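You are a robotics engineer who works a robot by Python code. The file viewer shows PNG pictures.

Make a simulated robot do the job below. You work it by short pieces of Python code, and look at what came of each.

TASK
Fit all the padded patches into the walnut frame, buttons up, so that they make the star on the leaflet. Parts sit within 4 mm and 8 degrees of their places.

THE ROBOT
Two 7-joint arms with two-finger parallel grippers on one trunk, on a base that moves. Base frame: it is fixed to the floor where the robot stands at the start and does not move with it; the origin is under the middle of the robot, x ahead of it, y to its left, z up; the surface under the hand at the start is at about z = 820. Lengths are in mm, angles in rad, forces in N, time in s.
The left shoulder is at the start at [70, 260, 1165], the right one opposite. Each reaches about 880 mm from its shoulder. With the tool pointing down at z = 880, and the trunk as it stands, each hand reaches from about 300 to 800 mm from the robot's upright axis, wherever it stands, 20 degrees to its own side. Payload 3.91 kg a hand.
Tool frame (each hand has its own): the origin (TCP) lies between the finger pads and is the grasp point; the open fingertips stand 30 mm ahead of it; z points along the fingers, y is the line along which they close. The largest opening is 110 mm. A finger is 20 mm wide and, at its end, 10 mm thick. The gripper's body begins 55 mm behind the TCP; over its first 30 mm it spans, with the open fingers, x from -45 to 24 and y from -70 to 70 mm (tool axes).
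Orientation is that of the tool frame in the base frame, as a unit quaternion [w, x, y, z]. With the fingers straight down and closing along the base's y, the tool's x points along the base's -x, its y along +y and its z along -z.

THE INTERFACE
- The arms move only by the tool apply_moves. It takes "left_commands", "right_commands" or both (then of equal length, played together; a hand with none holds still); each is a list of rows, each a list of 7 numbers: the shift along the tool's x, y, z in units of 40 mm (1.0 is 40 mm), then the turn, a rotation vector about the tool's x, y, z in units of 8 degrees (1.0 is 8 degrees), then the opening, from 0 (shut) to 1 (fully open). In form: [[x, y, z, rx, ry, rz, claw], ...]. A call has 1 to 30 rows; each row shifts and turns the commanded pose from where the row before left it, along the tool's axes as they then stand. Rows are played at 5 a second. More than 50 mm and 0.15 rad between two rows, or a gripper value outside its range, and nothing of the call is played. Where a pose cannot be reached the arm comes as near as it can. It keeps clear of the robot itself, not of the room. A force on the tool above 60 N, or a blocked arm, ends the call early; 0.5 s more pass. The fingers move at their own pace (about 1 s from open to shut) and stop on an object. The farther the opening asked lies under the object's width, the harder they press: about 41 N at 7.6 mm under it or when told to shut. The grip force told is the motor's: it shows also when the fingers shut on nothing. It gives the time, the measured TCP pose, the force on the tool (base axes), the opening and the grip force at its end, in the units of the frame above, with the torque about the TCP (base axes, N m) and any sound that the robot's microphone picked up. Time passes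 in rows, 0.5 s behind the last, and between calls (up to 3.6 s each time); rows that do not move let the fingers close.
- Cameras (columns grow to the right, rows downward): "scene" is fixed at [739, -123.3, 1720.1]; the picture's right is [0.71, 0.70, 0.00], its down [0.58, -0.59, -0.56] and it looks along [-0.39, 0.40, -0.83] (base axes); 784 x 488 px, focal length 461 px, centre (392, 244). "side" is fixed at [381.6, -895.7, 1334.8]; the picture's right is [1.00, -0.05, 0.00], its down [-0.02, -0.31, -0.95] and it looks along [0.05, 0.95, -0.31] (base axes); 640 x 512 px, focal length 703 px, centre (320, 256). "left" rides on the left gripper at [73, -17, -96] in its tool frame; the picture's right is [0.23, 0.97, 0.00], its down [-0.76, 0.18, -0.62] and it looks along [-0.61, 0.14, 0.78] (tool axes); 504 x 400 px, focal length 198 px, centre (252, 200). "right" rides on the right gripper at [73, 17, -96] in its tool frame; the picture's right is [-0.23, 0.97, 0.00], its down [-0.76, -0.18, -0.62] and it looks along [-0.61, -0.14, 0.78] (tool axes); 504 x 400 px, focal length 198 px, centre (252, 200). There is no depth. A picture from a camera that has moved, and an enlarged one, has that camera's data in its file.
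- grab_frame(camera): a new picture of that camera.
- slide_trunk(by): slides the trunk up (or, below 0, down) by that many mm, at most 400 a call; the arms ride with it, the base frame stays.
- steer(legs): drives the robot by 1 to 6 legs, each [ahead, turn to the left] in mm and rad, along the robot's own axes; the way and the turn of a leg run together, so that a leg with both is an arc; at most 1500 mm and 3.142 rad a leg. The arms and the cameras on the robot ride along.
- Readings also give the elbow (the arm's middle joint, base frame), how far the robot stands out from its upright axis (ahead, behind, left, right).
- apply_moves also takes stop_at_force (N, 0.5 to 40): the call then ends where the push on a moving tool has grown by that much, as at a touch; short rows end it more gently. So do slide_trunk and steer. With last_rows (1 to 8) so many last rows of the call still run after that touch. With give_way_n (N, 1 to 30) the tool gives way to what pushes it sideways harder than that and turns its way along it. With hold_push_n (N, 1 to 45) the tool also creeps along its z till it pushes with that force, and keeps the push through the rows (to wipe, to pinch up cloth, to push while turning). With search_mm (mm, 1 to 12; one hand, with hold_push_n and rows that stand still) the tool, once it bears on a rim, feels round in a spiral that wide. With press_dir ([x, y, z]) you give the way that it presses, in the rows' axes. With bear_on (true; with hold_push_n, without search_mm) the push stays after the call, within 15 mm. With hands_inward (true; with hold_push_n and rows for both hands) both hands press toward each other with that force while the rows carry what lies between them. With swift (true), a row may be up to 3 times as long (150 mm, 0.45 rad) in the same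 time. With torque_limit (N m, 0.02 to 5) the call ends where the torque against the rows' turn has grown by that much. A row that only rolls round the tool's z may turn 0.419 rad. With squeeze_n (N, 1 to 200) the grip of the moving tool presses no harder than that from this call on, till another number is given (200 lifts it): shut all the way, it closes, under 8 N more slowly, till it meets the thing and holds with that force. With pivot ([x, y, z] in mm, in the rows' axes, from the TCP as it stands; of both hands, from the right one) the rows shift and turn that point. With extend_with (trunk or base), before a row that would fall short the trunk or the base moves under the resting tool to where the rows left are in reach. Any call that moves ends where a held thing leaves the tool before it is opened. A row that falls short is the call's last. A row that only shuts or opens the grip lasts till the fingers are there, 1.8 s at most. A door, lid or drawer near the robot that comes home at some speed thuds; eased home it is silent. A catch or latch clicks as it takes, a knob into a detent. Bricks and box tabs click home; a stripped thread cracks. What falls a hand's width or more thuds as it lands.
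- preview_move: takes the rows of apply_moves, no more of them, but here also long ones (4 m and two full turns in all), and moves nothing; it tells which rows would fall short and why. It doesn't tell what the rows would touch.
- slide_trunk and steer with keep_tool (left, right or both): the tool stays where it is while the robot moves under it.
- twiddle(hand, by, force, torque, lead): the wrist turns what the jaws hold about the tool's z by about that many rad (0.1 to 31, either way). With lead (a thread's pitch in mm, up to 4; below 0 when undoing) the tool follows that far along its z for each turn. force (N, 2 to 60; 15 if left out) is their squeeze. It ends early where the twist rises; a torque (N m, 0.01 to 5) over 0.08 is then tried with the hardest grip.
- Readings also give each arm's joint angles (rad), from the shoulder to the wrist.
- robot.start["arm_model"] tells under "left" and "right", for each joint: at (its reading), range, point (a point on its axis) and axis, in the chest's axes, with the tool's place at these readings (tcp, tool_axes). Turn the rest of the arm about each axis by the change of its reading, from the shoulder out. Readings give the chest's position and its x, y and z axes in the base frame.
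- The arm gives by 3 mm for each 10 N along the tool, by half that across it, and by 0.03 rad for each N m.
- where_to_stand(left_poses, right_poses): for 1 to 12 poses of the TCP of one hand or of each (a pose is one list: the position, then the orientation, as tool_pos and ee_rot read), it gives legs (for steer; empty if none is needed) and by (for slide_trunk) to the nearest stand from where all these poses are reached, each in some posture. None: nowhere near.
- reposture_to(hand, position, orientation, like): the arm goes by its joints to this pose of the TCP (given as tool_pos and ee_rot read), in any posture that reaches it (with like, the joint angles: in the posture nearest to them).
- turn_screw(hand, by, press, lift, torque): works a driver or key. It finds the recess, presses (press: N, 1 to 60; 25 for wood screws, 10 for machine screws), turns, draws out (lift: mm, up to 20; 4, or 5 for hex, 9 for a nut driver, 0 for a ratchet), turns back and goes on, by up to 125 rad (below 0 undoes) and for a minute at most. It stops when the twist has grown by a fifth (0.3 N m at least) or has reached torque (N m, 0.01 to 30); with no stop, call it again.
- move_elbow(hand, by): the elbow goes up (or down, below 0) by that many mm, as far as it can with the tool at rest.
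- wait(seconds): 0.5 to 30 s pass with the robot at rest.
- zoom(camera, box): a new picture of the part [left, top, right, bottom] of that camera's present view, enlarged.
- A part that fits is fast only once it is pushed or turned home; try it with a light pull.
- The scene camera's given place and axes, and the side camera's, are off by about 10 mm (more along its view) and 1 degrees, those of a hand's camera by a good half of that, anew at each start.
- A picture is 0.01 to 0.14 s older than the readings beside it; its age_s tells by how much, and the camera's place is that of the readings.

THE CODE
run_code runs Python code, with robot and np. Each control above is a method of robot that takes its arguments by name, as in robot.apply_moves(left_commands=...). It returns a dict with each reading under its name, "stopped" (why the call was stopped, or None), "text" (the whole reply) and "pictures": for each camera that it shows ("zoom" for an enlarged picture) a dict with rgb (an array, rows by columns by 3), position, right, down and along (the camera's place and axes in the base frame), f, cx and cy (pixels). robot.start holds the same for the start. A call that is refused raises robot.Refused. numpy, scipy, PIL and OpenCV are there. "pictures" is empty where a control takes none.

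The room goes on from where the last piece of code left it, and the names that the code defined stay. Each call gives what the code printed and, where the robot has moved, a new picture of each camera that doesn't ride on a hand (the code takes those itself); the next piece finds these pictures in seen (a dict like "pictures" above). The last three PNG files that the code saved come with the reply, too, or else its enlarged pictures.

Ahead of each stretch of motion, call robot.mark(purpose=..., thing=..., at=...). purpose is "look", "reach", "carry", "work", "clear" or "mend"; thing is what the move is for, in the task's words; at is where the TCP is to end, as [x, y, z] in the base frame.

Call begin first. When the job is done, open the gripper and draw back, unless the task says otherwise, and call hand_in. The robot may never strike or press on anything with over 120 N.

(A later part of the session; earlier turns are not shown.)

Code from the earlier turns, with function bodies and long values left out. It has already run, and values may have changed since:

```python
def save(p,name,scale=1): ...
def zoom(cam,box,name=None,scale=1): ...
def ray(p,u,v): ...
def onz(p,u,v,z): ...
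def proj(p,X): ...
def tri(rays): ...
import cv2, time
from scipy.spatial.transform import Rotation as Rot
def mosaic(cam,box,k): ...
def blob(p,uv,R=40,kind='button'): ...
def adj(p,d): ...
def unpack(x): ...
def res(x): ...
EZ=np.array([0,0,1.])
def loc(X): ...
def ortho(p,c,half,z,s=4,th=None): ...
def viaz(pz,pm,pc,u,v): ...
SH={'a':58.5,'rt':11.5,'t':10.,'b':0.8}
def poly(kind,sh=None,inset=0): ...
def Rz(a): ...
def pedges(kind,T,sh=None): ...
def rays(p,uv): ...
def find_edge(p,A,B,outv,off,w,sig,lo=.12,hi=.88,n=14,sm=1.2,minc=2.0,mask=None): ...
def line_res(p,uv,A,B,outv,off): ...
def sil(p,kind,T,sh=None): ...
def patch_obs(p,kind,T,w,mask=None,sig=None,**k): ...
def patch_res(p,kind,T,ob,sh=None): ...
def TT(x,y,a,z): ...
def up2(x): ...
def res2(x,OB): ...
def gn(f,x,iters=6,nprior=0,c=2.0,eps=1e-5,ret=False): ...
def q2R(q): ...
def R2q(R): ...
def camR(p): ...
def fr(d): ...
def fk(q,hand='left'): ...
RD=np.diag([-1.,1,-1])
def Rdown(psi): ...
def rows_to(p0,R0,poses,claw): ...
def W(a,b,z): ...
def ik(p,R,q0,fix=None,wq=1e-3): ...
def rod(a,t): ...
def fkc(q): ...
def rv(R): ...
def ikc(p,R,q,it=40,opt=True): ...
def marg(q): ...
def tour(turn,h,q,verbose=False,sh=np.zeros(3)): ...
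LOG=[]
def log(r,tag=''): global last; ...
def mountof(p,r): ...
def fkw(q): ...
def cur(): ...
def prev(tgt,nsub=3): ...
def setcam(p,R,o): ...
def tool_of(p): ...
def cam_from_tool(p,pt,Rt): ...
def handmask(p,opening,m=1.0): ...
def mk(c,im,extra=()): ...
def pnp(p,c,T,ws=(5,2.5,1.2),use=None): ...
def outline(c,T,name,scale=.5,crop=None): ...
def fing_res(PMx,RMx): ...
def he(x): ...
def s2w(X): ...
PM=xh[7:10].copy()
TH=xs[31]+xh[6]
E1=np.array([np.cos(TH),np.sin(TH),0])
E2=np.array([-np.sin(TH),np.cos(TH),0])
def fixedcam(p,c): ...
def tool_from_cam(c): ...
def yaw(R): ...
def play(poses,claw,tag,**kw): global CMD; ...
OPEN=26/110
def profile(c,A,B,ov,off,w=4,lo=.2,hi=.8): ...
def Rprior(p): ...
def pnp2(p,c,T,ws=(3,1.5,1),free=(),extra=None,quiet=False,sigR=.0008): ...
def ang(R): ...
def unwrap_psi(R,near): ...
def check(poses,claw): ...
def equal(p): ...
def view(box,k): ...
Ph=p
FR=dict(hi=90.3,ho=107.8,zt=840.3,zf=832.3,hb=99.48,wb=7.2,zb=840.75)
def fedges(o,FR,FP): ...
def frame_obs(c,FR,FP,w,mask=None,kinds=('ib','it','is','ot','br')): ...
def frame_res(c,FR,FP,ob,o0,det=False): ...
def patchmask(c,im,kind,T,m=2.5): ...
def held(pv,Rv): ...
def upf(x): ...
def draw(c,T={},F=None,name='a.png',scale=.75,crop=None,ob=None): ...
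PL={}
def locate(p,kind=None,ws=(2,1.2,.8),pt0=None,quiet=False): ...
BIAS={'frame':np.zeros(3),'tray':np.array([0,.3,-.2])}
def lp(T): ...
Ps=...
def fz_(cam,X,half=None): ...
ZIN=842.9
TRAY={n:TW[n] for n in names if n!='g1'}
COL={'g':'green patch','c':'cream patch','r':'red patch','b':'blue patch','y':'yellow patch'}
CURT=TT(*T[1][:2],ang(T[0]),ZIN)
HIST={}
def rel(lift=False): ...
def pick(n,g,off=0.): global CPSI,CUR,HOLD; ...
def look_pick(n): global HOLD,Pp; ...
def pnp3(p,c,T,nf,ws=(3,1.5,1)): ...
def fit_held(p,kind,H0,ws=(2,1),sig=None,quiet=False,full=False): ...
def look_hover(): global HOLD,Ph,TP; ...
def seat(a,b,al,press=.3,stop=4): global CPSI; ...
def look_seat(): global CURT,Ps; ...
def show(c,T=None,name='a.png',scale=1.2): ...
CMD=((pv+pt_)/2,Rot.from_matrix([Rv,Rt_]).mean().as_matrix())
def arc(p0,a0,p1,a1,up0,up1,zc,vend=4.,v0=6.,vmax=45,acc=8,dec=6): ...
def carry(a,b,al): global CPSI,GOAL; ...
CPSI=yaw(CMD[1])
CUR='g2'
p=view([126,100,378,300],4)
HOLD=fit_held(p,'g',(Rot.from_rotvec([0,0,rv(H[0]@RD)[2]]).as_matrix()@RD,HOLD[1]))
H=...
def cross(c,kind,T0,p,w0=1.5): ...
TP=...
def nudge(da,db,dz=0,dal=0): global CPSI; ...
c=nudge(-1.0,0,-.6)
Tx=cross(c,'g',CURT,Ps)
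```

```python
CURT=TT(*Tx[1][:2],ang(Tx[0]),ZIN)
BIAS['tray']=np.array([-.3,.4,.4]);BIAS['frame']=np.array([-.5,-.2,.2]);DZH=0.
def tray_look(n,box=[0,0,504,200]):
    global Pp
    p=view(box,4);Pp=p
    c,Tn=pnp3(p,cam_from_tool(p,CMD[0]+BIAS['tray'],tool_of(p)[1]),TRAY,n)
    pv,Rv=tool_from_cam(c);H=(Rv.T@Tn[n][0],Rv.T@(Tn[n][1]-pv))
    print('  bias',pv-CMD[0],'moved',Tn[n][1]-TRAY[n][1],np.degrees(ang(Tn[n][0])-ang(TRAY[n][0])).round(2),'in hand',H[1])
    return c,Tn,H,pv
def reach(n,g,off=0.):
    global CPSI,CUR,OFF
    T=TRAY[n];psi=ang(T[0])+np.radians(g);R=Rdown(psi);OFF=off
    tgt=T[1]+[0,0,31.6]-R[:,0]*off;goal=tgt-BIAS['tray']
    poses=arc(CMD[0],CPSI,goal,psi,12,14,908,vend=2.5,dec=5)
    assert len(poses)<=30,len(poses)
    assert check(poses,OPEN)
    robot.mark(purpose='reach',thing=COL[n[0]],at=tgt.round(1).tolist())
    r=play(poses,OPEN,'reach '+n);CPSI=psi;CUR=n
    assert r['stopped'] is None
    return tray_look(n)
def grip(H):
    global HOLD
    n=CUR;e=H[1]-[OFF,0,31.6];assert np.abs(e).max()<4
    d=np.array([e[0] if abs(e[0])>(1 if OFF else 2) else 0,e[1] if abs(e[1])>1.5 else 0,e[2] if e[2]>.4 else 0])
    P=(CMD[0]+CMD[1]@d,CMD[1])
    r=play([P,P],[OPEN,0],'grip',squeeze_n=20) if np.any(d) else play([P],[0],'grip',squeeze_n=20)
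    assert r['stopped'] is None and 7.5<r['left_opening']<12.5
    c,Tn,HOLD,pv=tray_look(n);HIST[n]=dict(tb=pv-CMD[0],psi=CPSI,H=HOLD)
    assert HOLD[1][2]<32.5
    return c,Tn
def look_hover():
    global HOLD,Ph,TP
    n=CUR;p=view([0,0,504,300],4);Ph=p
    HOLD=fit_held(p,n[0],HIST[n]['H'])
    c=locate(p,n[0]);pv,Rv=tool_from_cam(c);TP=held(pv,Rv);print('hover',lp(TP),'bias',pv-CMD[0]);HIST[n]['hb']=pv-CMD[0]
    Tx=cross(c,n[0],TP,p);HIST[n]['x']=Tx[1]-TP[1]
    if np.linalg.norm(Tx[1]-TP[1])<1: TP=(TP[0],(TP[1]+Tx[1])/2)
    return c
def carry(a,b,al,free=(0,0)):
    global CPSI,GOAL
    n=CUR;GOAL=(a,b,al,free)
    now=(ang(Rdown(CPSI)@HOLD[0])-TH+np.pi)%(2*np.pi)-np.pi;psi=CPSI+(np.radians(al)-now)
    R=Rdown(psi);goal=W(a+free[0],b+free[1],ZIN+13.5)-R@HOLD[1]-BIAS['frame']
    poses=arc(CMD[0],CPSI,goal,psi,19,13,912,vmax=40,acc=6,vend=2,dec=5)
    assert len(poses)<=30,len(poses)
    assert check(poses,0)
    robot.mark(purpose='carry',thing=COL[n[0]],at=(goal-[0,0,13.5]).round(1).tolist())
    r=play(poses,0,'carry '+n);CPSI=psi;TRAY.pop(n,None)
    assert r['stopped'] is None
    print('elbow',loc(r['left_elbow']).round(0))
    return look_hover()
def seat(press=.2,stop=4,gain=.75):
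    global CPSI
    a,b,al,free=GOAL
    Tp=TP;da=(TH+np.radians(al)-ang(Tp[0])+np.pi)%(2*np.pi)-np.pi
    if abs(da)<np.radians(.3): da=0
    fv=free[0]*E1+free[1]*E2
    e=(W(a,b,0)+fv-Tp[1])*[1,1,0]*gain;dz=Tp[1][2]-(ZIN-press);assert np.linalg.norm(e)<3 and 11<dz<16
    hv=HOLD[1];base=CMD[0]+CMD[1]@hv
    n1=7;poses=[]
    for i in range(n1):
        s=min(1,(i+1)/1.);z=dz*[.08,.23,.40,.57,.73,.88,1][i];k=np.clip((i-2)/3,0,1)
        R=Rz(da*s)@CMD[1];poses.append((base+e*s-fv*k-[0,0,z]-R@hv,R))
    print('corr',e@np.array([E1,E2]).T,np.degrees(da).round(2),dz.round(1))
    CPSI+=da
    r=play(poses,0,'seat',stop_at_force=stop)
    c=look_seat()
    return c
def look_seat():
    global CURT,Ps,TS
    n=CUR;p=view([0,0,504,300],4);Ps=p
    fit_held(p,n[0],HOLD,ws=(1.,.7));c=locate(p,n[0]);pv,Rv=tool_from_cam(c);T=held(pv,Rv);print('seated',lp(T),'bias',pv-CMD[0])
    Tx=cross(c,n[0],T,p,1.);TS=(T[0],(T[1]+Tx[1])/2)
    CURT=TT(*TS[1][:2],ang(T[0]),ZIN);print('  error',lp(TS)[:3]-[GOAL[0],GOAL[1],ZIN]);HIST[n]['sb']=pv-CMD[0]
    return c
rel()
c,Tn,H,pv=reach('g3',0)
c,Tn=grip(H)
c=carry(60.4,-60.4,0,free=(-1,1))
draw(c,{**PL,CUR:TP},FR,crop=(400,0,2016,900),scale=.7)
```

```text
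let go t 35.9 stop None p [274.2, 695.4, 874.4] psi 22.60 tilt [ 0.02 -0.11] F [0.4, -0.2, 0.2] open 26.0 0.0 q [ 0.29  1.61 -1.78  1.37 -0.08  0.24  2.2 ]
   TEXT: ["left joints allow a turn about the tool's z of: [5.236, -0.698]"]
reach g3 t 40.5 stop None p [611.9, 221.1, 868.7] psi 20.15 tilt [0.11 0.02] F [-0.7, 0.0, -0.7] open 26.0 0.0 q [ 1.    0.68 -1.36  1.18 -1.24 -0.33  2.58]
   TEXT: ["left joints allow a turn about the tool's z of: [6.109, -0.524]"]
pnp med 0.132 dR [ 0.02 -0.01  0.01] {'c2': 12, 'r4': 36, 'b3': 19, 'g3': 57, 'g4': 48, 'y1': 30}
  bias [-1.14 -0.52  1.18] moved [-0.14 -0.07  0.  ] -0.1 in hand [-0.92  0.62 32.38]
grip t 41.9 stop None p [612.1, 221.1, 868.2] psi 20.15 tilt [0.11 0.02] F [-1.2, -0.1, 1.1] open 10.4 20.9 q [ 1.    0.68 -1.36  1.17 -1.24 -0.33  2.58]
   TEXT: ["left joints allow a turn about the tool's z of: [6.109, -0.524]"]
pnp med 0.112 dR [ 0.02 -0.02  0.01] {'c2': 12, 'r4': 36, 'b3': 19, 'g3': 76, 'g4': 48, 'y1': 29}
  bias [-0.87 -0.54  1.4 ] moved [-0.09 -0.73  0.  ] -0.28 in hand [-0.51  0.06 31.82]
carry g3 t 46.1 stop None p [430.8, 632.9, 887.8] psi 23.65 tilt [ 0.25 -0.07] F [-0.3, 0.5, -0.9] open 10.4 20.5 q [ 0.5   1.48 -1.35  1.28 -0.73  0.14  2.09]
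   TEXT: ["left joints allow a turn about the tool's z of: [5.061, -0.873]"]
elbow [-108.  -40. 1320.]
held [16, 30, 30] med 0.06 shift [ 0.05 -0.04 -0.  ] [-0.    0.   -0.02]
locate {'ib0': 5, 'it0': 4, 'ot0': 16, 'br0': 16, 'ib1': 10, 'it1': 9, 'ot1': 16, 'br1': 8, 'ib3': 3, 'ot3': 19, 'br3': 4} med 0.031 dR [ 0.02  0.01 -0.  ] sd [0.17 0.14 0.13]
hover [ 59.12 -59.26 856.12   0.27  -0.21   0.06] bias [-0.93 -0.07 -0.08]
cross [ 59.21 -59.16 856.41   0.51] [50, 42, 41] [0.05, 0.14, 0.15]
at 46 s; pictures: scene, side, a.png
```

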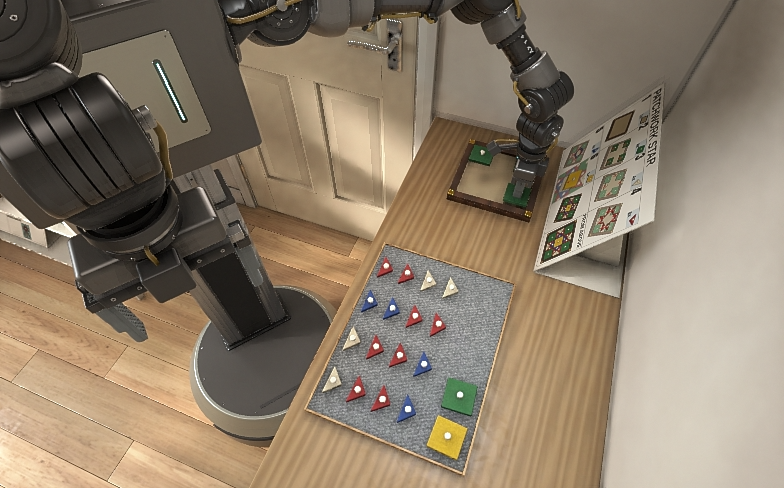

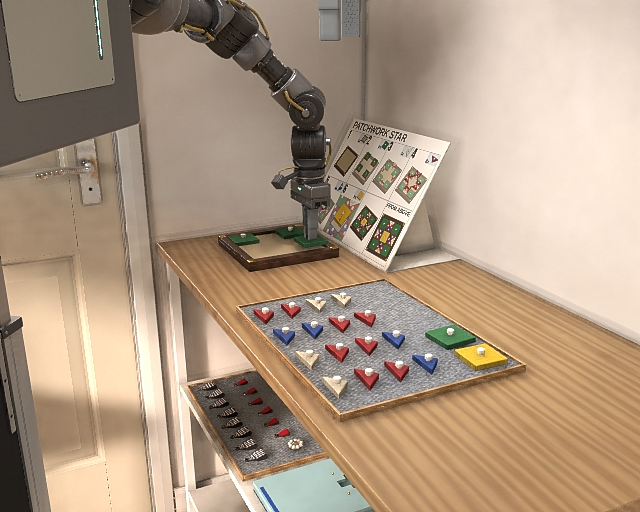

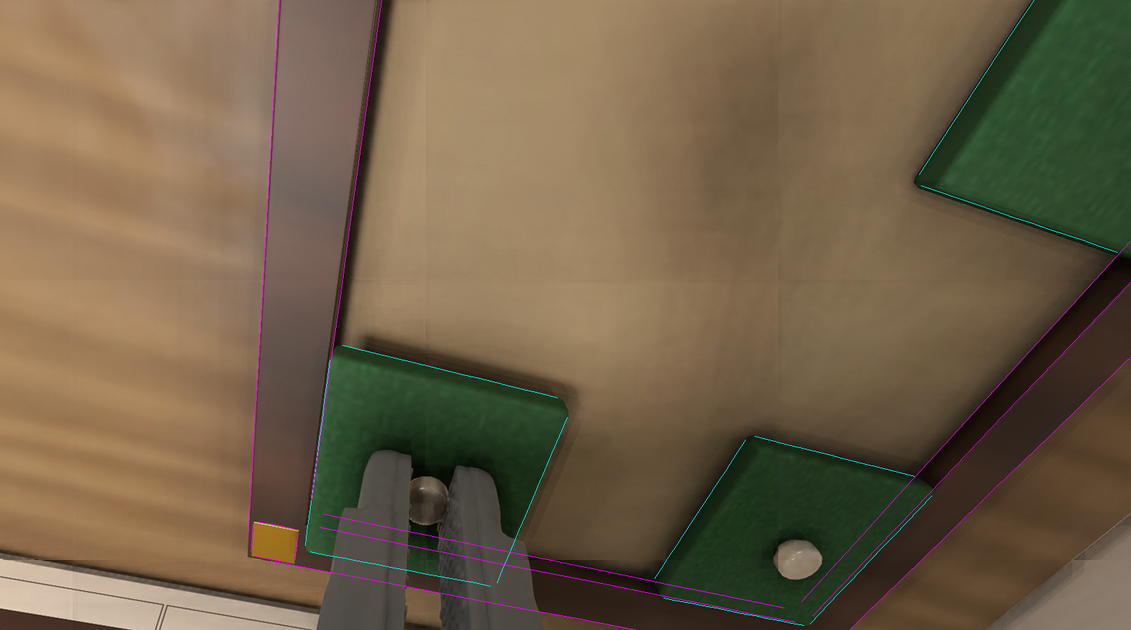

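```python
c=seat()
err=lp(TS)[:3]-[GOAL[0],GOAL[1],ZIN]
if last['stopped'] is None and np.abs(err[:2]).max()<.8 and err[2]<1:
    BIAS['tray']=np.array([-.6,0,1.3])
    rel()
    c,Tn,H,pv=reach('g4',0)
    c,Tn=grip(H)
    c=carry(-60.4,-60.4,0,free=(1,1))
    c=seat()
draw(c,{**PL,CUR:TS},FR,crop=(400,0,2016,900),scale=.7)
```

```text
corr [ 0.18 -0.14] 0.0 13.6
seat t 47.8 stop None p [431.8, 631.1, 874.9] psi 23.65 tilt [ 0.25 -0.07] F [0.0, -1.0, -0.6] open 10.4 20.2 q [ 0.49  1.45 -1.35  1.24 -0.71  0.14  2.09]
   TEXT: ["left joints allow a turn about the tool's z of: [5.061, -0.873]"]
held [16, 30, 30] med 0.046 shift [-0.05 -0.03 -0.  ] [-0.    0.   -0.07]
locate {'ib0': 6, 'it0': 6, 'ot0': 16, 'br0': 15, 'ib1': 8, 'it1': 7, 'ot1': 14, 'br1': 8, 'ot3': 18, 'br3': 7} med 0.034 dR [ 0.04 -0.01  0.01] sd [0.17 0.13 0.13]
seated [ 60.32 -60.38 842.81   0.3   -0.24   0.  ] bias [-0.92 -0.07  0.17]
cross [ 60.42 -60.38 843.22   0.6 ] [34, 26, 41] [0.11, 0.03, 0.12]
  error [-0.03  0.02  0.12]
let go t 48.5 stop None p [431.5, 630.9, 875.2] psi 23.65 tilt [ 0.25 -0.07] F [-0.1, 0.3, -0.1] open 26.7 0.1 q [ 0.49  1.45 -1.35  1.24 -0.71  0.14  2.09]
   TEXT: ["left joints allow a turn about the tool's z of: [5.061, -0.873]"]
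reach g4 t 52.8 stop None p [644.2, 148.8, 867.9] psi 26.60 tilt [0.11 0.03] F [0.2, 0.1, 0.7] open 26.6 0.0 q [ 1.06  0.46 -1.35  0.9  -1.26 -0.34  2.63]
   TEXT: ["left joints allow a turn about the tool's z of: [6.283, -0.524]"]
pnp med 0.1 dR [ 0.01  0.01 -0.01] {'r4': 22, 'b3': 36, 'b4': 10, 'g4': 59, 'y1': 48}
  bias [0.11 0.13 1.16] moved [-0.19 -0.22  0.  ] -0.09 in hand [ 0.92  0.05 31.47]
grip t 54.0 stop None p [644.2, 148.6, 868.0] psi 26.60 tilt [0. 0.] F [-0.1, 0.0, 1.4] open 10.5 19.7 q [ 1.06  0.46 -1.35  0.9  -1.26 -0.34  2.63]
   TEXT: ["left joints allow a turn about the tool's z of: [6.283, -0.524]"]
pnp med 0.094 dR [ 0.01  0.01 -0.01] {'r4': 22, 'b3': 36, 'b4': 10, 'g4': 77, 'y1': 48}
  bias [ 0.11 -0.1   1.26] moved [-0.46 -0.56  0.  ] -0.13 in hand [ 1.2   0.09 31.56]
carry g4 t 58.7 stop None p [323.5, 586.7, 886.8] psi 23.32 tilt [0. 0.] F [-0.6, -0.1, -0.4] open 10.5 18.4 q [ 0.46  1.65 -1.63  1.71 -0.4  -0.07  2.26]
   TEXT: ["left joints allow a turn about the tool's z of: [5.236, -0.698]"]
elbow [-135.  -10. 1367.]
held [17, 30, 30] med 0.057 shift [ 0.05 -0.06 -0.  ] [-0.    0.    0.04]
locate {'ib1': 9, 'it1': 10, 'ot1': 19, 'br1': 8, 'is2': 4, 'br2': 16, 'ot3': 19, 'br3': 8} med 0.044 dR [-0.03 -0.05  0.01] sd [0.18 0.15 0.11]
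hover [-59.15 -59.02 855.25   0.36  -0.11  -0.05] bias [-0.4   0.3  -0.95]
cross [-58.92 -59.06 855.26   0.4 ] [48, 38, 41] [0.06, 0.13, 0.16]
corr [-0.27 -0.27] -0.36 12.6
seat t 60.4 stop None p [322.3, 584.2, 875.2] psi 22.96 tilt [-0.09 -0.14] F [0.5, 0.5, -0.2] open 10.5 19.1 q [ 0.45  1.62 -1.64  1.69 -0.38 -0.07  2.25]
   TEXT: ["left joints allow a turn about the tool's z of: [5.236, -0.698]"]
held [17, 30] med 0.123 shift [ 0.11  0.   -0.  ] [-0.01  0.    0.06]
locate {'ib1': 8, 'it1': 7, 'ot1': 17, 'br1': 8, 'is2': 6, 'br2': 16, 'ot3': 17, 'br3': 7} med 0.035 dR [-0.05 -0.04  0.01] sd [0.18 0.15 0.12]
seated [-60.93 -60.87 843.54  -0.14  -0.08   0.03] bias [-0.62 -0.39 -0.1 ]
cross [-60.6  -60.89 843.8   -0.11] [22, 21, 25] [0.04, 0.06, 0.06]
  error [-0.36 -0.48  0.77]
at 60 s; pictures: scene, side, a.png
```

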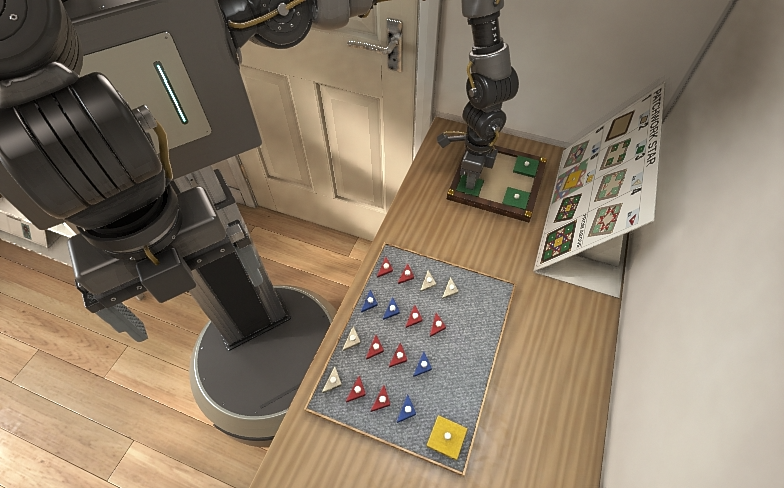

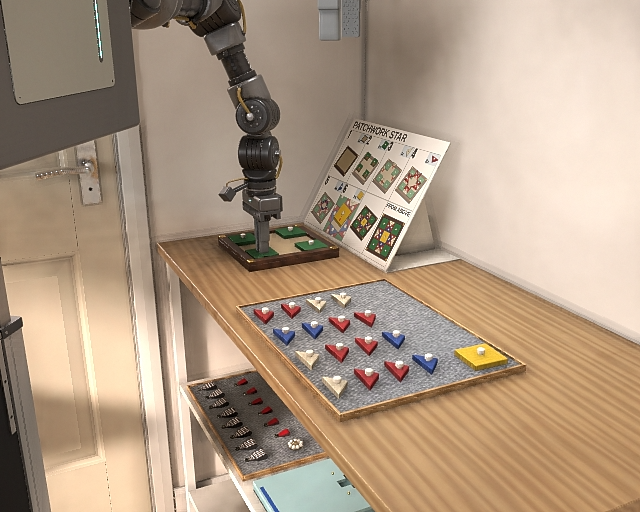

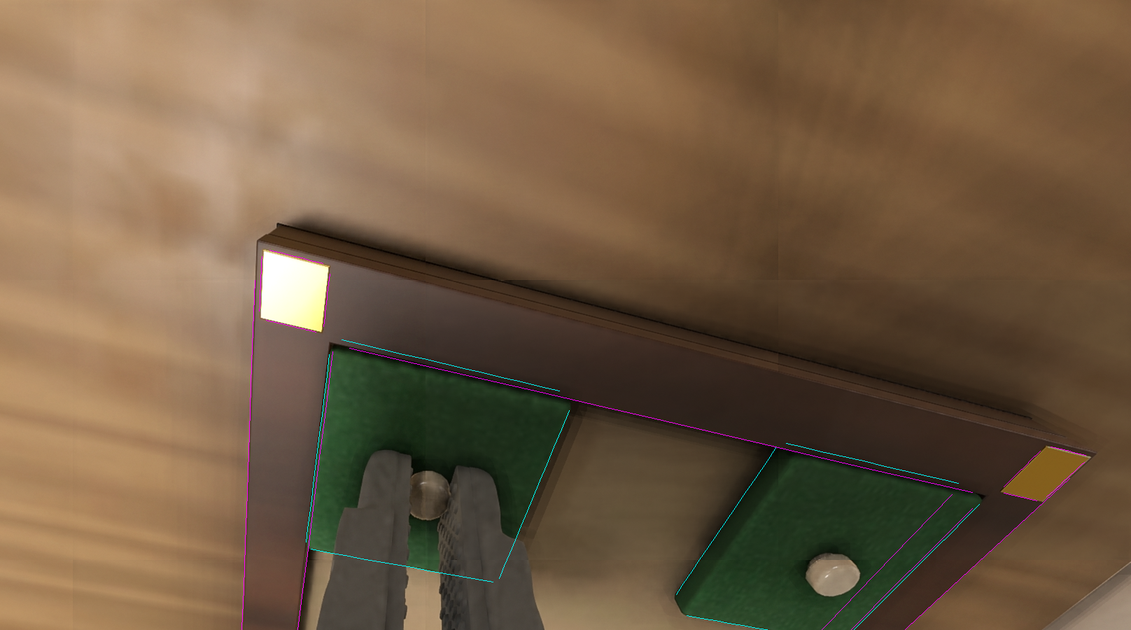

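```python
DEPTH=31.8
def rel():
    robot.mark(purpose='clear',thing=COL[CUR[0]],at=CMD[0].round(1).tolist())
    dz=TS[1][2]-ZIN
    if dz>.7: play([(CMD[0]-[0,0,dz-.2],CMD[1])]*2,[0,19/110],'let go')
    else: play([CMD],[19/110],'let go')
    PL[CUR]=CURT
def reach(n,g,off=0.):
    global CPSI,CUR,OFF
    T=TRAY[n];psi=ang(T[0])+np.radians(g);R=Rdown(psi);OFF=off
    tgt=T[1]+[0,0,DEPTH]-R[:,0]*off;goal=tgt-BIAS['tray']
    poses=arc(CMD[0],CPSI,goal,psi,13,14,908,vend=2.5,dec=5,v0=5)
    claw=[19/110]*3+[OPEN]*(len(poses)-3)
    assert len(poses)<=30,len(poses)
    assert check(poses,claw)
    robot.mark(purpose='reach',thing=COL[n[0]],at=tgt.round(1).tolist())
    r=play(poses,claw,'reach '+n);CPSI=psi;CUR=n
    assert r['stopped'] is None
    return tray_look(n)
def grip(H):
    global HOLD
    n=CUR;e=H[1]-[OFF,0,DEPTH];assert np.abs(e).max()<4
    d=np.array([e[0] if abs(e[0])>(1 if OFF else 2) else 0,e[1] if abs(e[1])>1.5 else 0,e[2] if (e[2]>.35 or e[2]<-.8) else 0])
    P=(CMD[0]+CMD[1]@d,CMD[1])
    r=play([P,P],[OPEN,0],'grip',squeeze_n=20) if np.any(d) else play([P],[0],'grip',squeeze_n=20)
    assert r['stopped'] is None and 7.5<r['left_opening']<12.5
    c,Tn,HOLD,pv=tray_look(n);HIST[n]=dict(tb=pv-CMD[0],psi=CPSI,H=HOLD)
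    assert HOLD[1][2]<32.5
    return c,Tn
def play(poses,claw,tag,**kw):
    global CMD
    rows=rows_to(CMD[0],CMD[1],poses,claw)
    r=robot.apply_moves(left_commands=rows,**kw)
    CMD=(np.array(poses[-1][0],float),poses[-1][1])
    global last
    last=r;LOG.append((tag,{k:v for k,v in r.items() if k!='pictures'}))
    R=q2R(r['left_ee_rot'])
    print('>',tag,len(rows),'t',r['time_s'],'stop',r['stopped'],'dp',np.array(r['left_tool_pos'])-CMD[0],'F',r['left_contact_force'],'open',r['left_opening'],r['left_gripper_force'],'q',np.array(r['left_joint angles']))
    ex=[l for l in r['text'].split('\n') if not l.startswith(('time_s','left_','right_','trunk travel','robot x','stands out','chest ','left joints allow'))]
    if ex: print('   TEXT:',ex)
    return r
def inside(kind,T,X,m=0.):
    q=poly(kind,inset=-m);Y=(X-T[1])@T[0];e=np.roll(q,-1,0)-q
    return np.all(e[None,:,0]*(Y[:,None,1]-q[None,:,1])-e[None,:,1]*(Y[:,None,0]-q[None,:,0])>0,1),Y
def hidden(o,skip=None,extra={}):
    """is a point hidden by the frame, the placed patches or their buttons?"""
    o=np.array(o);items=[(n,T) for n,T in {**PL,**extra}.items() if n!=skip]
    def f(X):
        if X[2]>ZIN+10: return False
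        zs=np.arange(X[2]+.3,ZIN+10,.7)
        if len(zs)==0: return False
        P=X+(o-X)*((zs-X[2])/(o[2]-X[2]))[:,None];L=loc(P);m=np.abs(L[:,:2]).max(1)
        if np.any((m>FR['hi']-.5)&(m<FR['ho'])&(zs<FR['zt']+.5)): return True
        for n,T in items:
            if np.linalg.norm(T[1]-X)>70: continue
            ins,Y=inside(n[0],T,P,.3)
            if np.any(ins&(Y[:,2]<-.8)) or np.any((np.hypot(Y[:,0],Y[:,1])<7.2)&(Y[:,2]<10)): return True
        return False
    return f
def either(*fs): return lambda X:any(f(X) for f in fs)
def toolmask(cam,pv,Rv,h):
    im=np.zeros(cam['rgb'].shape[:2],np.uint8)
    for bx in ([[-11.5,11.5],[-h-11.5,h+11.5],[0,31.5]],[[-12,12],[-h-18,h+18],[-55,8]],[[-47,26],[-72,72],[-300,-50]],[[20,105],[-55,20],[-150,-70]]):
        X=np.array([[x,y,z] for x in bx[0] for y in bx[1] for z in bx[2]],float)@Rv.T+pv
        cv2.fillConvexPoly(im,cv2.convexHull(np.round(proj(cam,X)).astype(np.int32)),1)
    return mk(cam,im>0)
def cross(c,kind,T0,p,w0=1.5):
    a=fz_('side',T0[1]);b=fz_('scene',T0[1]);T=T0
    pv,Rv=tool_from_cam(c);h=p['rd']['left_opening']/2
    ma,mb,mc=either(toolmask(a,pv,Rv,h),hidden(a['position'])),either(toolmask(b,pv,Rv,h),hidden(b['position'])),either(mk(c,handmask(p,2*h,1.5)),hidden(c['position']))
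    for w in(w0,1):
        O=[(a,patch_obs(a,kind,T,w,n=16,mask=ma)),(b,patch_obs(b,kind,T,w,n=16,mask=mb)),(c,patch_obs(c,kind,T,min(w,1),n=16,mask=mc))]
        Tn=lambda d:(Rz(d[3])@T0[0],T0[1]+d[:3])
        d,r,sd=gn(lambda d:np.concatenate([patch_res(cc,kind,Tn(d),o)/.2 for cc,o in O]+[d/[.15,.15,.15,.003]]),np.zeros(4),3,nprior=4,ret=True);T=Tn(d)
    print('cross',lp(T)[:4],[sum(len(u[2]) for u in o) for _,o in O],[float(np.median(np.abs(patch_res(cc,kind,T,o))).round(2)) for cc,o in O if o])
    return T
BIAS['tray']=np.array([-.4,0,.4])
rel()
c,Tn,H,pv=reach('c2',0)
c,Tn=grip(H)
fit_held(Pp,'c',HOLD,full=True)
draw(c,Tn,None,'a.png',1.3,crop=(600,300,1400,800))
```

```text
> let go 2 t 61.2 stop None dp [-1.36  0.13 -0.63] F [0.1, -0.5, 0.2] open 19.3 0.0 q [ 0.45  1.62 -1.64  1.69 -0.38 -0.07  2.25]
> reach c2 15 t 64.7 stop None dp [-0.15 -0.83  1.13] F [-0.9, 0.6, 0.2] open 26.2 0.1 q [ 0.78  1.07 -1.35  1.74 -1.13 -0.42  2.73]
pnp med 0.126 dR [ 0.   -0.02 -0.02] {'r2': 4, 'c1': 36, 'c2': 51, 'r3': 36, 'r4': 33, 'b3': 6}
  bias [-0.24 -0.67  0.54] moved [-0.16 -0.11  0.  ] 0.07 in hand [ 0.09  0.76 31.94]
> grip 1 t 66.0 stop None dp [-0.35 -0.33  1.33] F [0.0, -0.8, 0.2] open 10.5 21.1 q [ 0.78  1.07 -1.35  1.74 -1.13 -0.42  2.73]
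pnp med 0.134 dR [-0.   -0.05  0.02] {'r2': 4, 'c1': 36, 'c2': 45, 'r3': 36, 'r4': 33, 'b3': 6}
  bias [-0.6  -0.05  0.92] moved [-0.21 -0.12  0.  ] 0.09 in hand [ 0.04  0.01 32.32]
held [11, 9, 30] med 0.008 shift [ 0.88 -0.04 -1.78] [-0.13 -0.25 -0.03]
at 66 s; pictures: scene, side, a.png
```

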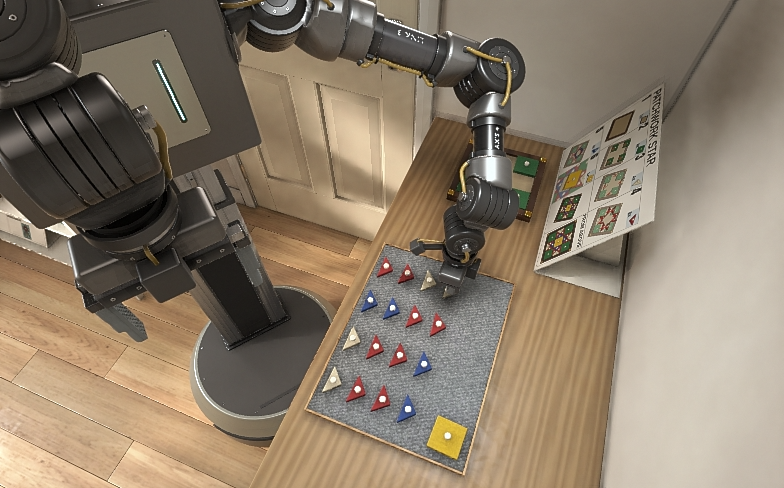

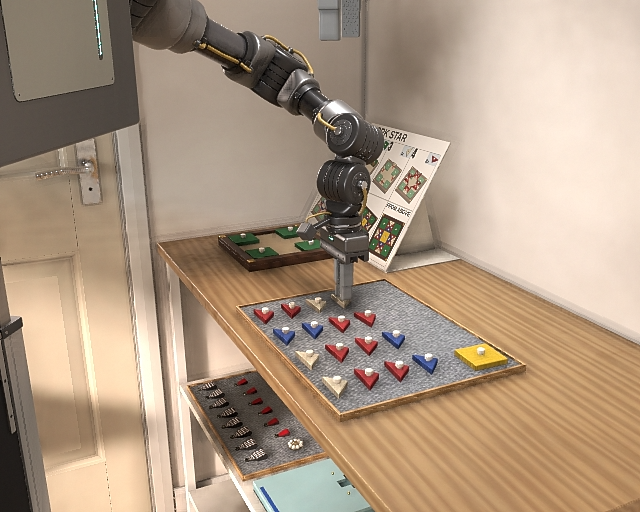

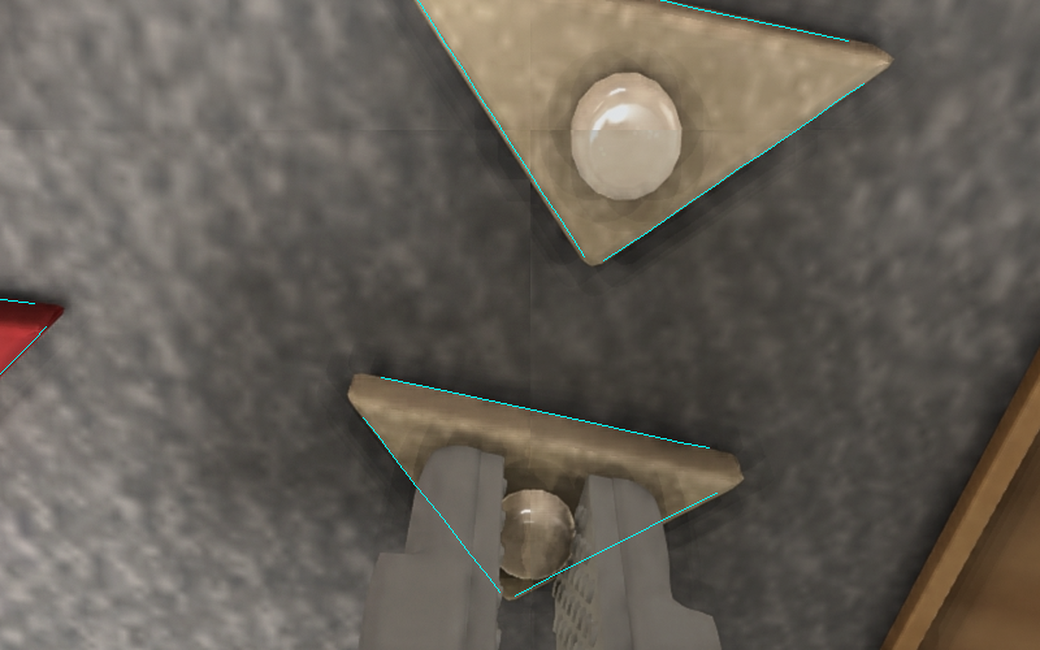

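```python
SH.update(a=59.1,rt=12.0,t=9.9)
c,Tn,HOLD,pv=tray_look('c2');HIST['c2']['H']=HOLD
def corners(kind,T):
    return loc(np.c_[poly(kind),np.zeros(len(poly(kind)))]@T[0].T+T[1])[:,:2]
def sep(A,B):
    best=-1e9
    for P,Q in((A,B),(B,A)):
        e=np.roll(P,-1,0)-P;n=np.c_[e[:,1],-e[:,0]]/np.linalg.norm(e,axis=1)[:,None]
        best=max(best,max(((Q-P[i])@n[i]).min() for i in range(len(P))))
    return best
def gaps(kind,T,skip=None):
    A=corners(kind,T);g={n:round(float(sep(A,corners(n[0],t))),2) for n,t in PL.items() if n!=skip}
    g['wall']=round(float(FR['hi']-np.abs(A).max()),2)
    return {k:v for k,v in g.items() if v<4}
def look_hover():
    global HOLD,Ph,TP
    n=CUR;p=view([0,0,504,300],4);Ph=p
    H=fit_held(p,n[0],HIST[n]['H'],ws=(1.5,.8));HOLD=H if n[0]!='c' else HIST[n]['H']
    c=locate(p,n[0]);pv,Rv=tool_from_cam(c);TP=held(pv,Rv);print('hover',lp(TP),'bias',pv-CMD[0]);HIST[n]['hb']=pv-CMD[0]
    Tx=cross(c,n[0],TP,p);HIST[n]['x']=Tx[1]-TP[1]
    if np.linalg.norm(Tx[1]-TP[1])<1 and n[0]!='c': TP=(TP[0],(TP[1]+Tx[1])/2)
    print('gaps',gaps(n[0],TP))
    return c
print({n:lp(t)[[0,1,3]] for n,t in PL.items()})
c=carry(-78.0,-0.4,0,free=(1.2,0))
draw(c,{**PL,CUR:TP},FR,crop=(500,300,1500,900),scale=1.1)
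```

```text
pnp med 0.043 dR [ 0.   -0.03  0.02] {'r2': 4, 'c1': 36, 'c2': 46, 'r3': 36, 'r4': 33, 'b3': 6}
  bias [-0.75  0.1   1.2 ] moved [-0.2   0.35  0.  ] 0.09 in hand [-0.24  0.25 32.6 ]
{'g1': array([60.57, 60.57,  0.19]), 'g2': array([-60.65,  59.77,   0.18]), 'g3': array([ 60.37, -60.38,   0.3 ]), 'g4': array([-60.76, -60.88,  -0.14])}
> carry c2 17 t 69.8 stop None dp [-1.8 -2.  -1.3] F [-0.6, 0.8, 0.2] open 10.5 20.5 q [ 0.42  1.68 -1.77  1.64 -0.22  0.04  2.2 ]
elbow [-145.   -6. 1384.]
held [5, 6, 26] med 0.008 shift [0.1  0.16 0.  ] [-0.    0.   -0.09]
locate {'ib1': 5, 'it1': 5, 'ot1': 16, 'br1': 8, 'br2': 16, 'ib3': 2, 'it3': 7, 'ot3': 16, 'br3': 7} med 0.079 dR [ 0.   -0.01  0.03] sd [0.21 0.14 0.06]
hover [-78.42  -0.55 856.1   -0.07   0.07   0.05] bias [-1.92 -0.87 -0.1 ]
cross [-78.44  -0.74 856.46  -0.02] [25, 15, 14] [0.19, 0.06, 0.23]
gaps {'g2': 1.68, 'g4': 1.76, 'wall': -0.1}
at 70 s; pictures: scene, side, a.png
```

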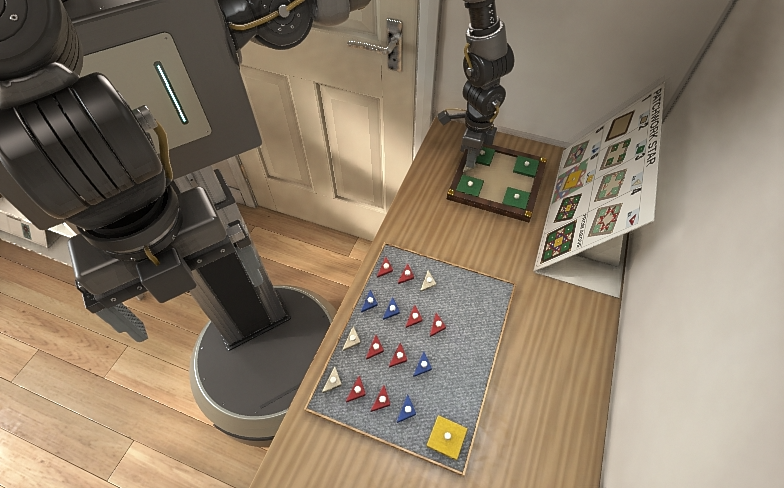

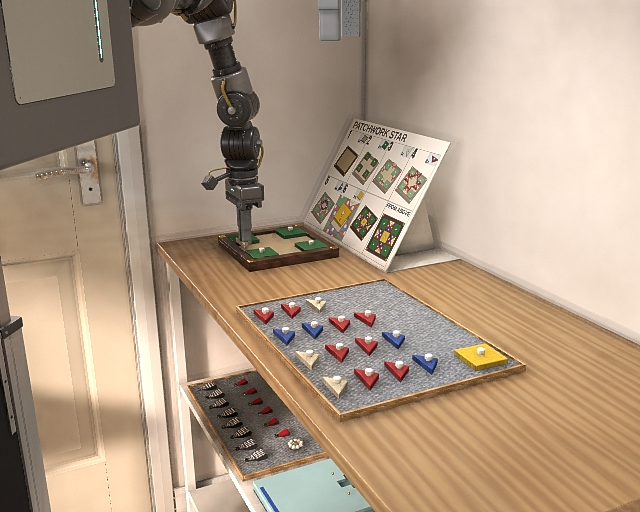

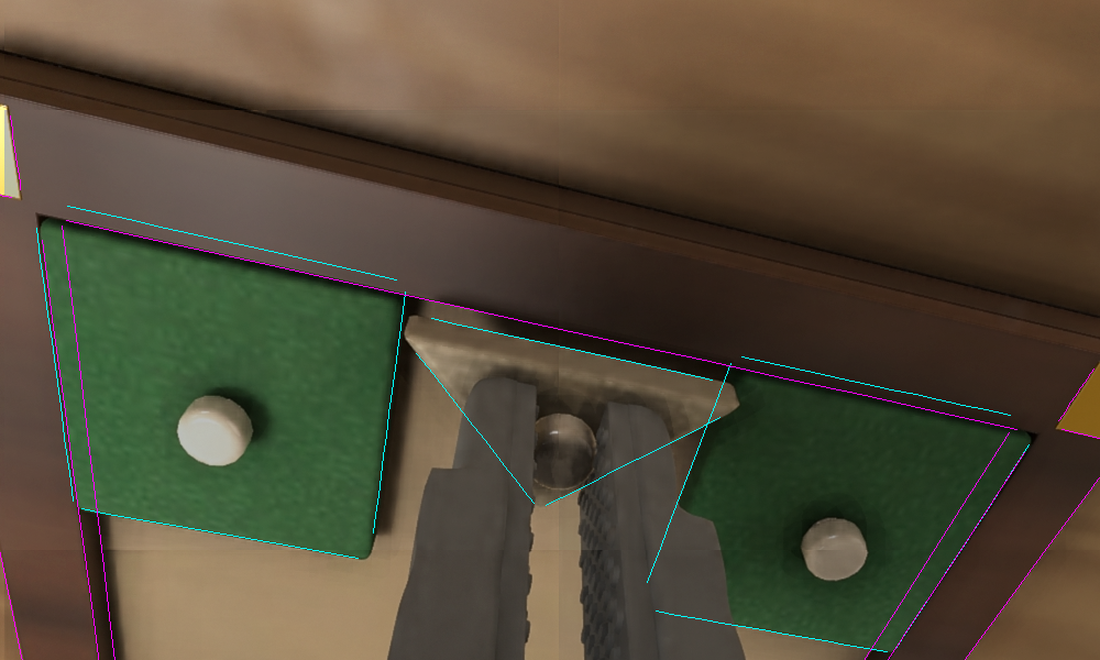

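```python
def look_seat():
    global CURT,Ps,TS
    n=CUR;p=view([0,0,504,300],4);Ps=p
    c=locate(p,n[0]);pv,Rv=tool_from_cam(c);T=held(pv,Rv);print('seated',lp(T),'bias',pv-CMD[0])
    Tx=cross(c,n[0],T,p,1.);TS=(T[0],(T[1]+Tx[1])/2)
    CURT=TT(*TS[1][:2],ang(T[0]),ZIN);print('  error',lp(TS)[:3]-[GOAL[0],GOAL[1],ZIN],'gaps',gaps(n[0],CURT));HIST[n]['sb']=pv-CMD[0]
    return c
TP=(TP[0],TP[1]+[0,0,.2])
c=seat(press=.4)
draw(c,{CUR:TS},None,crop=(500,300,1500,900),scale=1.1)
```

```text
corr [1.22 0.11] 0.0 13.8
> seat 7 t 71.5 stop None dp [-0.07 -1.51 -0.8 ] F [0.3, -1.0, 0.0] open 10.5 21.1 q [ 0.41  1.65 -1.78  1.6  -0.2   0.04  2.2 ]
locate {'ib1': 2, 'it1': 3, 'ot1': 14, 'br1': 8, 'br2': 16, 'it3': 4, 'ot3': 14, 'br3': 8} med 0.075 dR [-0.01 -0.03  0.03] sd [0.21 0.13 0.06]
seated [-77.31  -0.66 842.59  -0.08   0.01   0.1 ] bias [-0.86 -0.62  0.19]
cross [-77.36  -0.6  842.56  -0.11] [0, 0, 4] [0.05]
  error [ 0.66 -0.23 -0.32] gaps {'g2': 1.77, 'g4': 1.68, 'wall': 0.98}
at 72 s; pictures: scene, side, a.png
```

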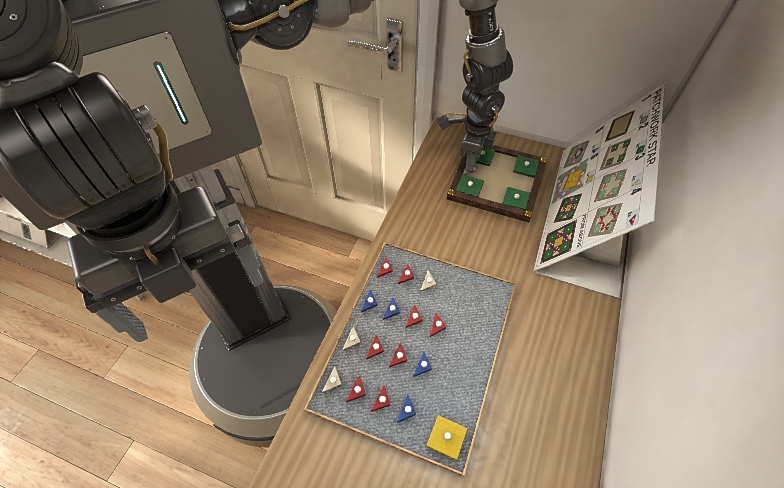

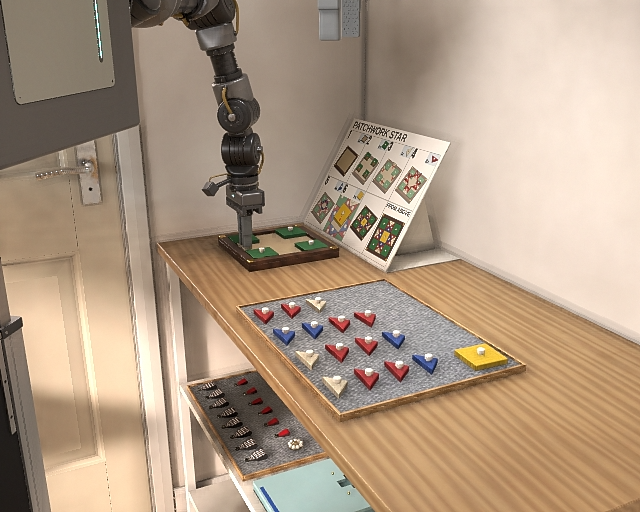

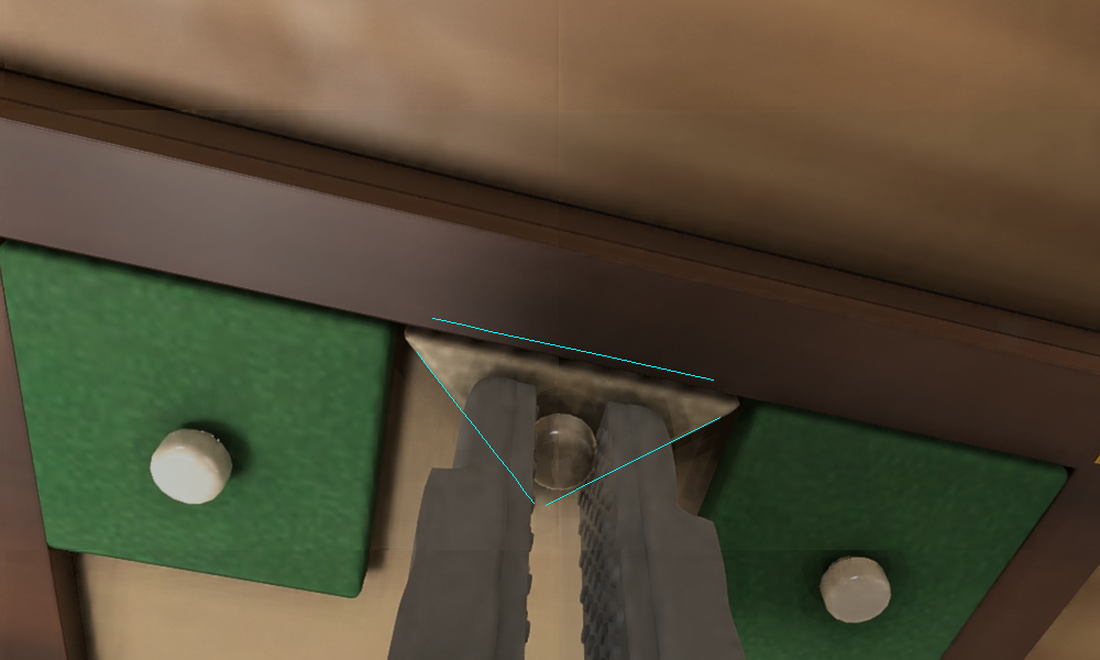

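```python
def rel():
    global CURT
    robot.mark(purpose='clear',thing=COL[CUR[0]],at=CMD[0].round(1).tolist())
    e=(W(GOAL[0],GOAL[1],ZIN)-TS[1]);d=np.zeros(3)
    if np.linalg.norm(e[:2])>.6: d[:2]=e[:2]*.75
    if e[2]<-.7: d[2]=e[2]+.2
    if np.any(d):
        play([(CMD[0]+d,CMD[1])]*3,[0,0,19/110],'ease, let go');CURT=(CURT[0],CURT[1]+d*[1,1,0])
    else: play([CMD],[19/110],'let go')
    PL[CUR]=CURT
DEPTH=31.9
def grip(H):
    global HOLD
    n=CUR;e=H[1]-[OFF,0,DEPTH];assert np.abs(e).max()<4
    d=np.array([e[0] if abs(e[0])>(1 if OFF else 2) else 0,e[1] if abs(e[1])>1.5 else 0,e[2] if (e[2]>.35 or e[2]<-.8) else 0])
    P=(CMD[0]+CMD[1]@d,CMD[1])
    r=play([P,P],[OPEN,0],'grip',squeeze_n=20) if np.any(d) else play([P],[0],'grip',squeeze_n=20)
    assert r['stopped'] is None and 7.5<r['left_opening']<12.5
    c,Tn,HOLD,pv=tray_look(n);HIST[n]=dict(tb=pv-CMD[0],psi=CPSI,H=HOLD)
    assert HOLD[1][2]<32.8
    return c,Tn
# refresh the tray's patches for the updated shape
BIAS['tray']=np.array([-.2,0,.9]);BIAS['frame']=np.array([-.3,0,0])
rel()
c,Tn,H,pv=reach('c1',-90)
c,Tn=grip(H)
draw(c,Tn,None,'b.png',1,crop=(600,300,1400,800))
c=carry(0.,78.1,-90,free=(0,-1.2))
draw(c,{**PL,CUR:TP},FR,crop=(300,0,1700,900),scale=.8)
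```

```text
> ease, let go 3 t 72.4 stop None dp [-1.55  0.13 -0.9 ] F [0.7, -0.1, 0.6] open 19.4 0.1 q [ 0.41  1.65 -1.78  1.6  -0.19  0.04  2.21]
> reach c1 18 t 76.4 stop None dp [-0.54 -0.5  -0.27] F [0.4, 0.6, 0.3] open 26.4 0.1 q [ 0.75  1.08 -1.39  1.91 -1.13 -0.52  1.36]
pnp med 0.027 dR [ 0.01 -0.    0.  ] {'r1': 36, 'r2': 36, 'c1': 59}
  bias [-0.7   0.97  0.69] moved [ 0.17 -0.11  0.  ] 0.16 in hand [-1.16  0.19 31.69]
> grip 1 t 77.5 stop None dp [-0.54 -0.4   1.33] F [0.1, -0.2, -0.3] open 10.6 20.9 q [ 0.75  1.08 -1.39  1.91 -1.13 -0.52  1.36]
pnp med 0.024 dR [0.   0.01 0.  ] {'r1': 36, 'r2': 36, 'c1': 30}
  bias [-0.15  1.29  0.83] moved [0.5  0.22 0.  ] 0.03 in hand [-1.14  0.05 31.83]
> carry c1 19 t 81.7 stop None dp [-1.74 -0.62 -0.53] F [0.3, -0.3, -0.6] open 10.6 20.3 q [ 0.3   1.57 -1.63  1.15 -0.27  0.41 -1.02]
elbow [-131.  -18. 1341.]
held [4, 9] med 0.009 shift [-0.06 -0.05 -0.  ] [-0.   -0.    0.06]
locate {'ib0': 9, 'ot0': 11, 'ot1': 2, 'it3': 10, 'ot3': 20} med 0.023 dR [-0.02  0.01 -0.02] sd [0.21 0.22 0.17]
hover [  0.88  75.17 854.53 -89.9   -0.2   -0.01] bias [ 1.13 -1.32 -1.87]
cross [  0.86  75.18 854.41 -89.88] [15, 0, 5] [0.42, 0.02]
gaps {'g1': 1.1, 'g2': 3.08, 'wall': 3.14}
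at 82 s; pictures: scene, side, b.png, a.png
```

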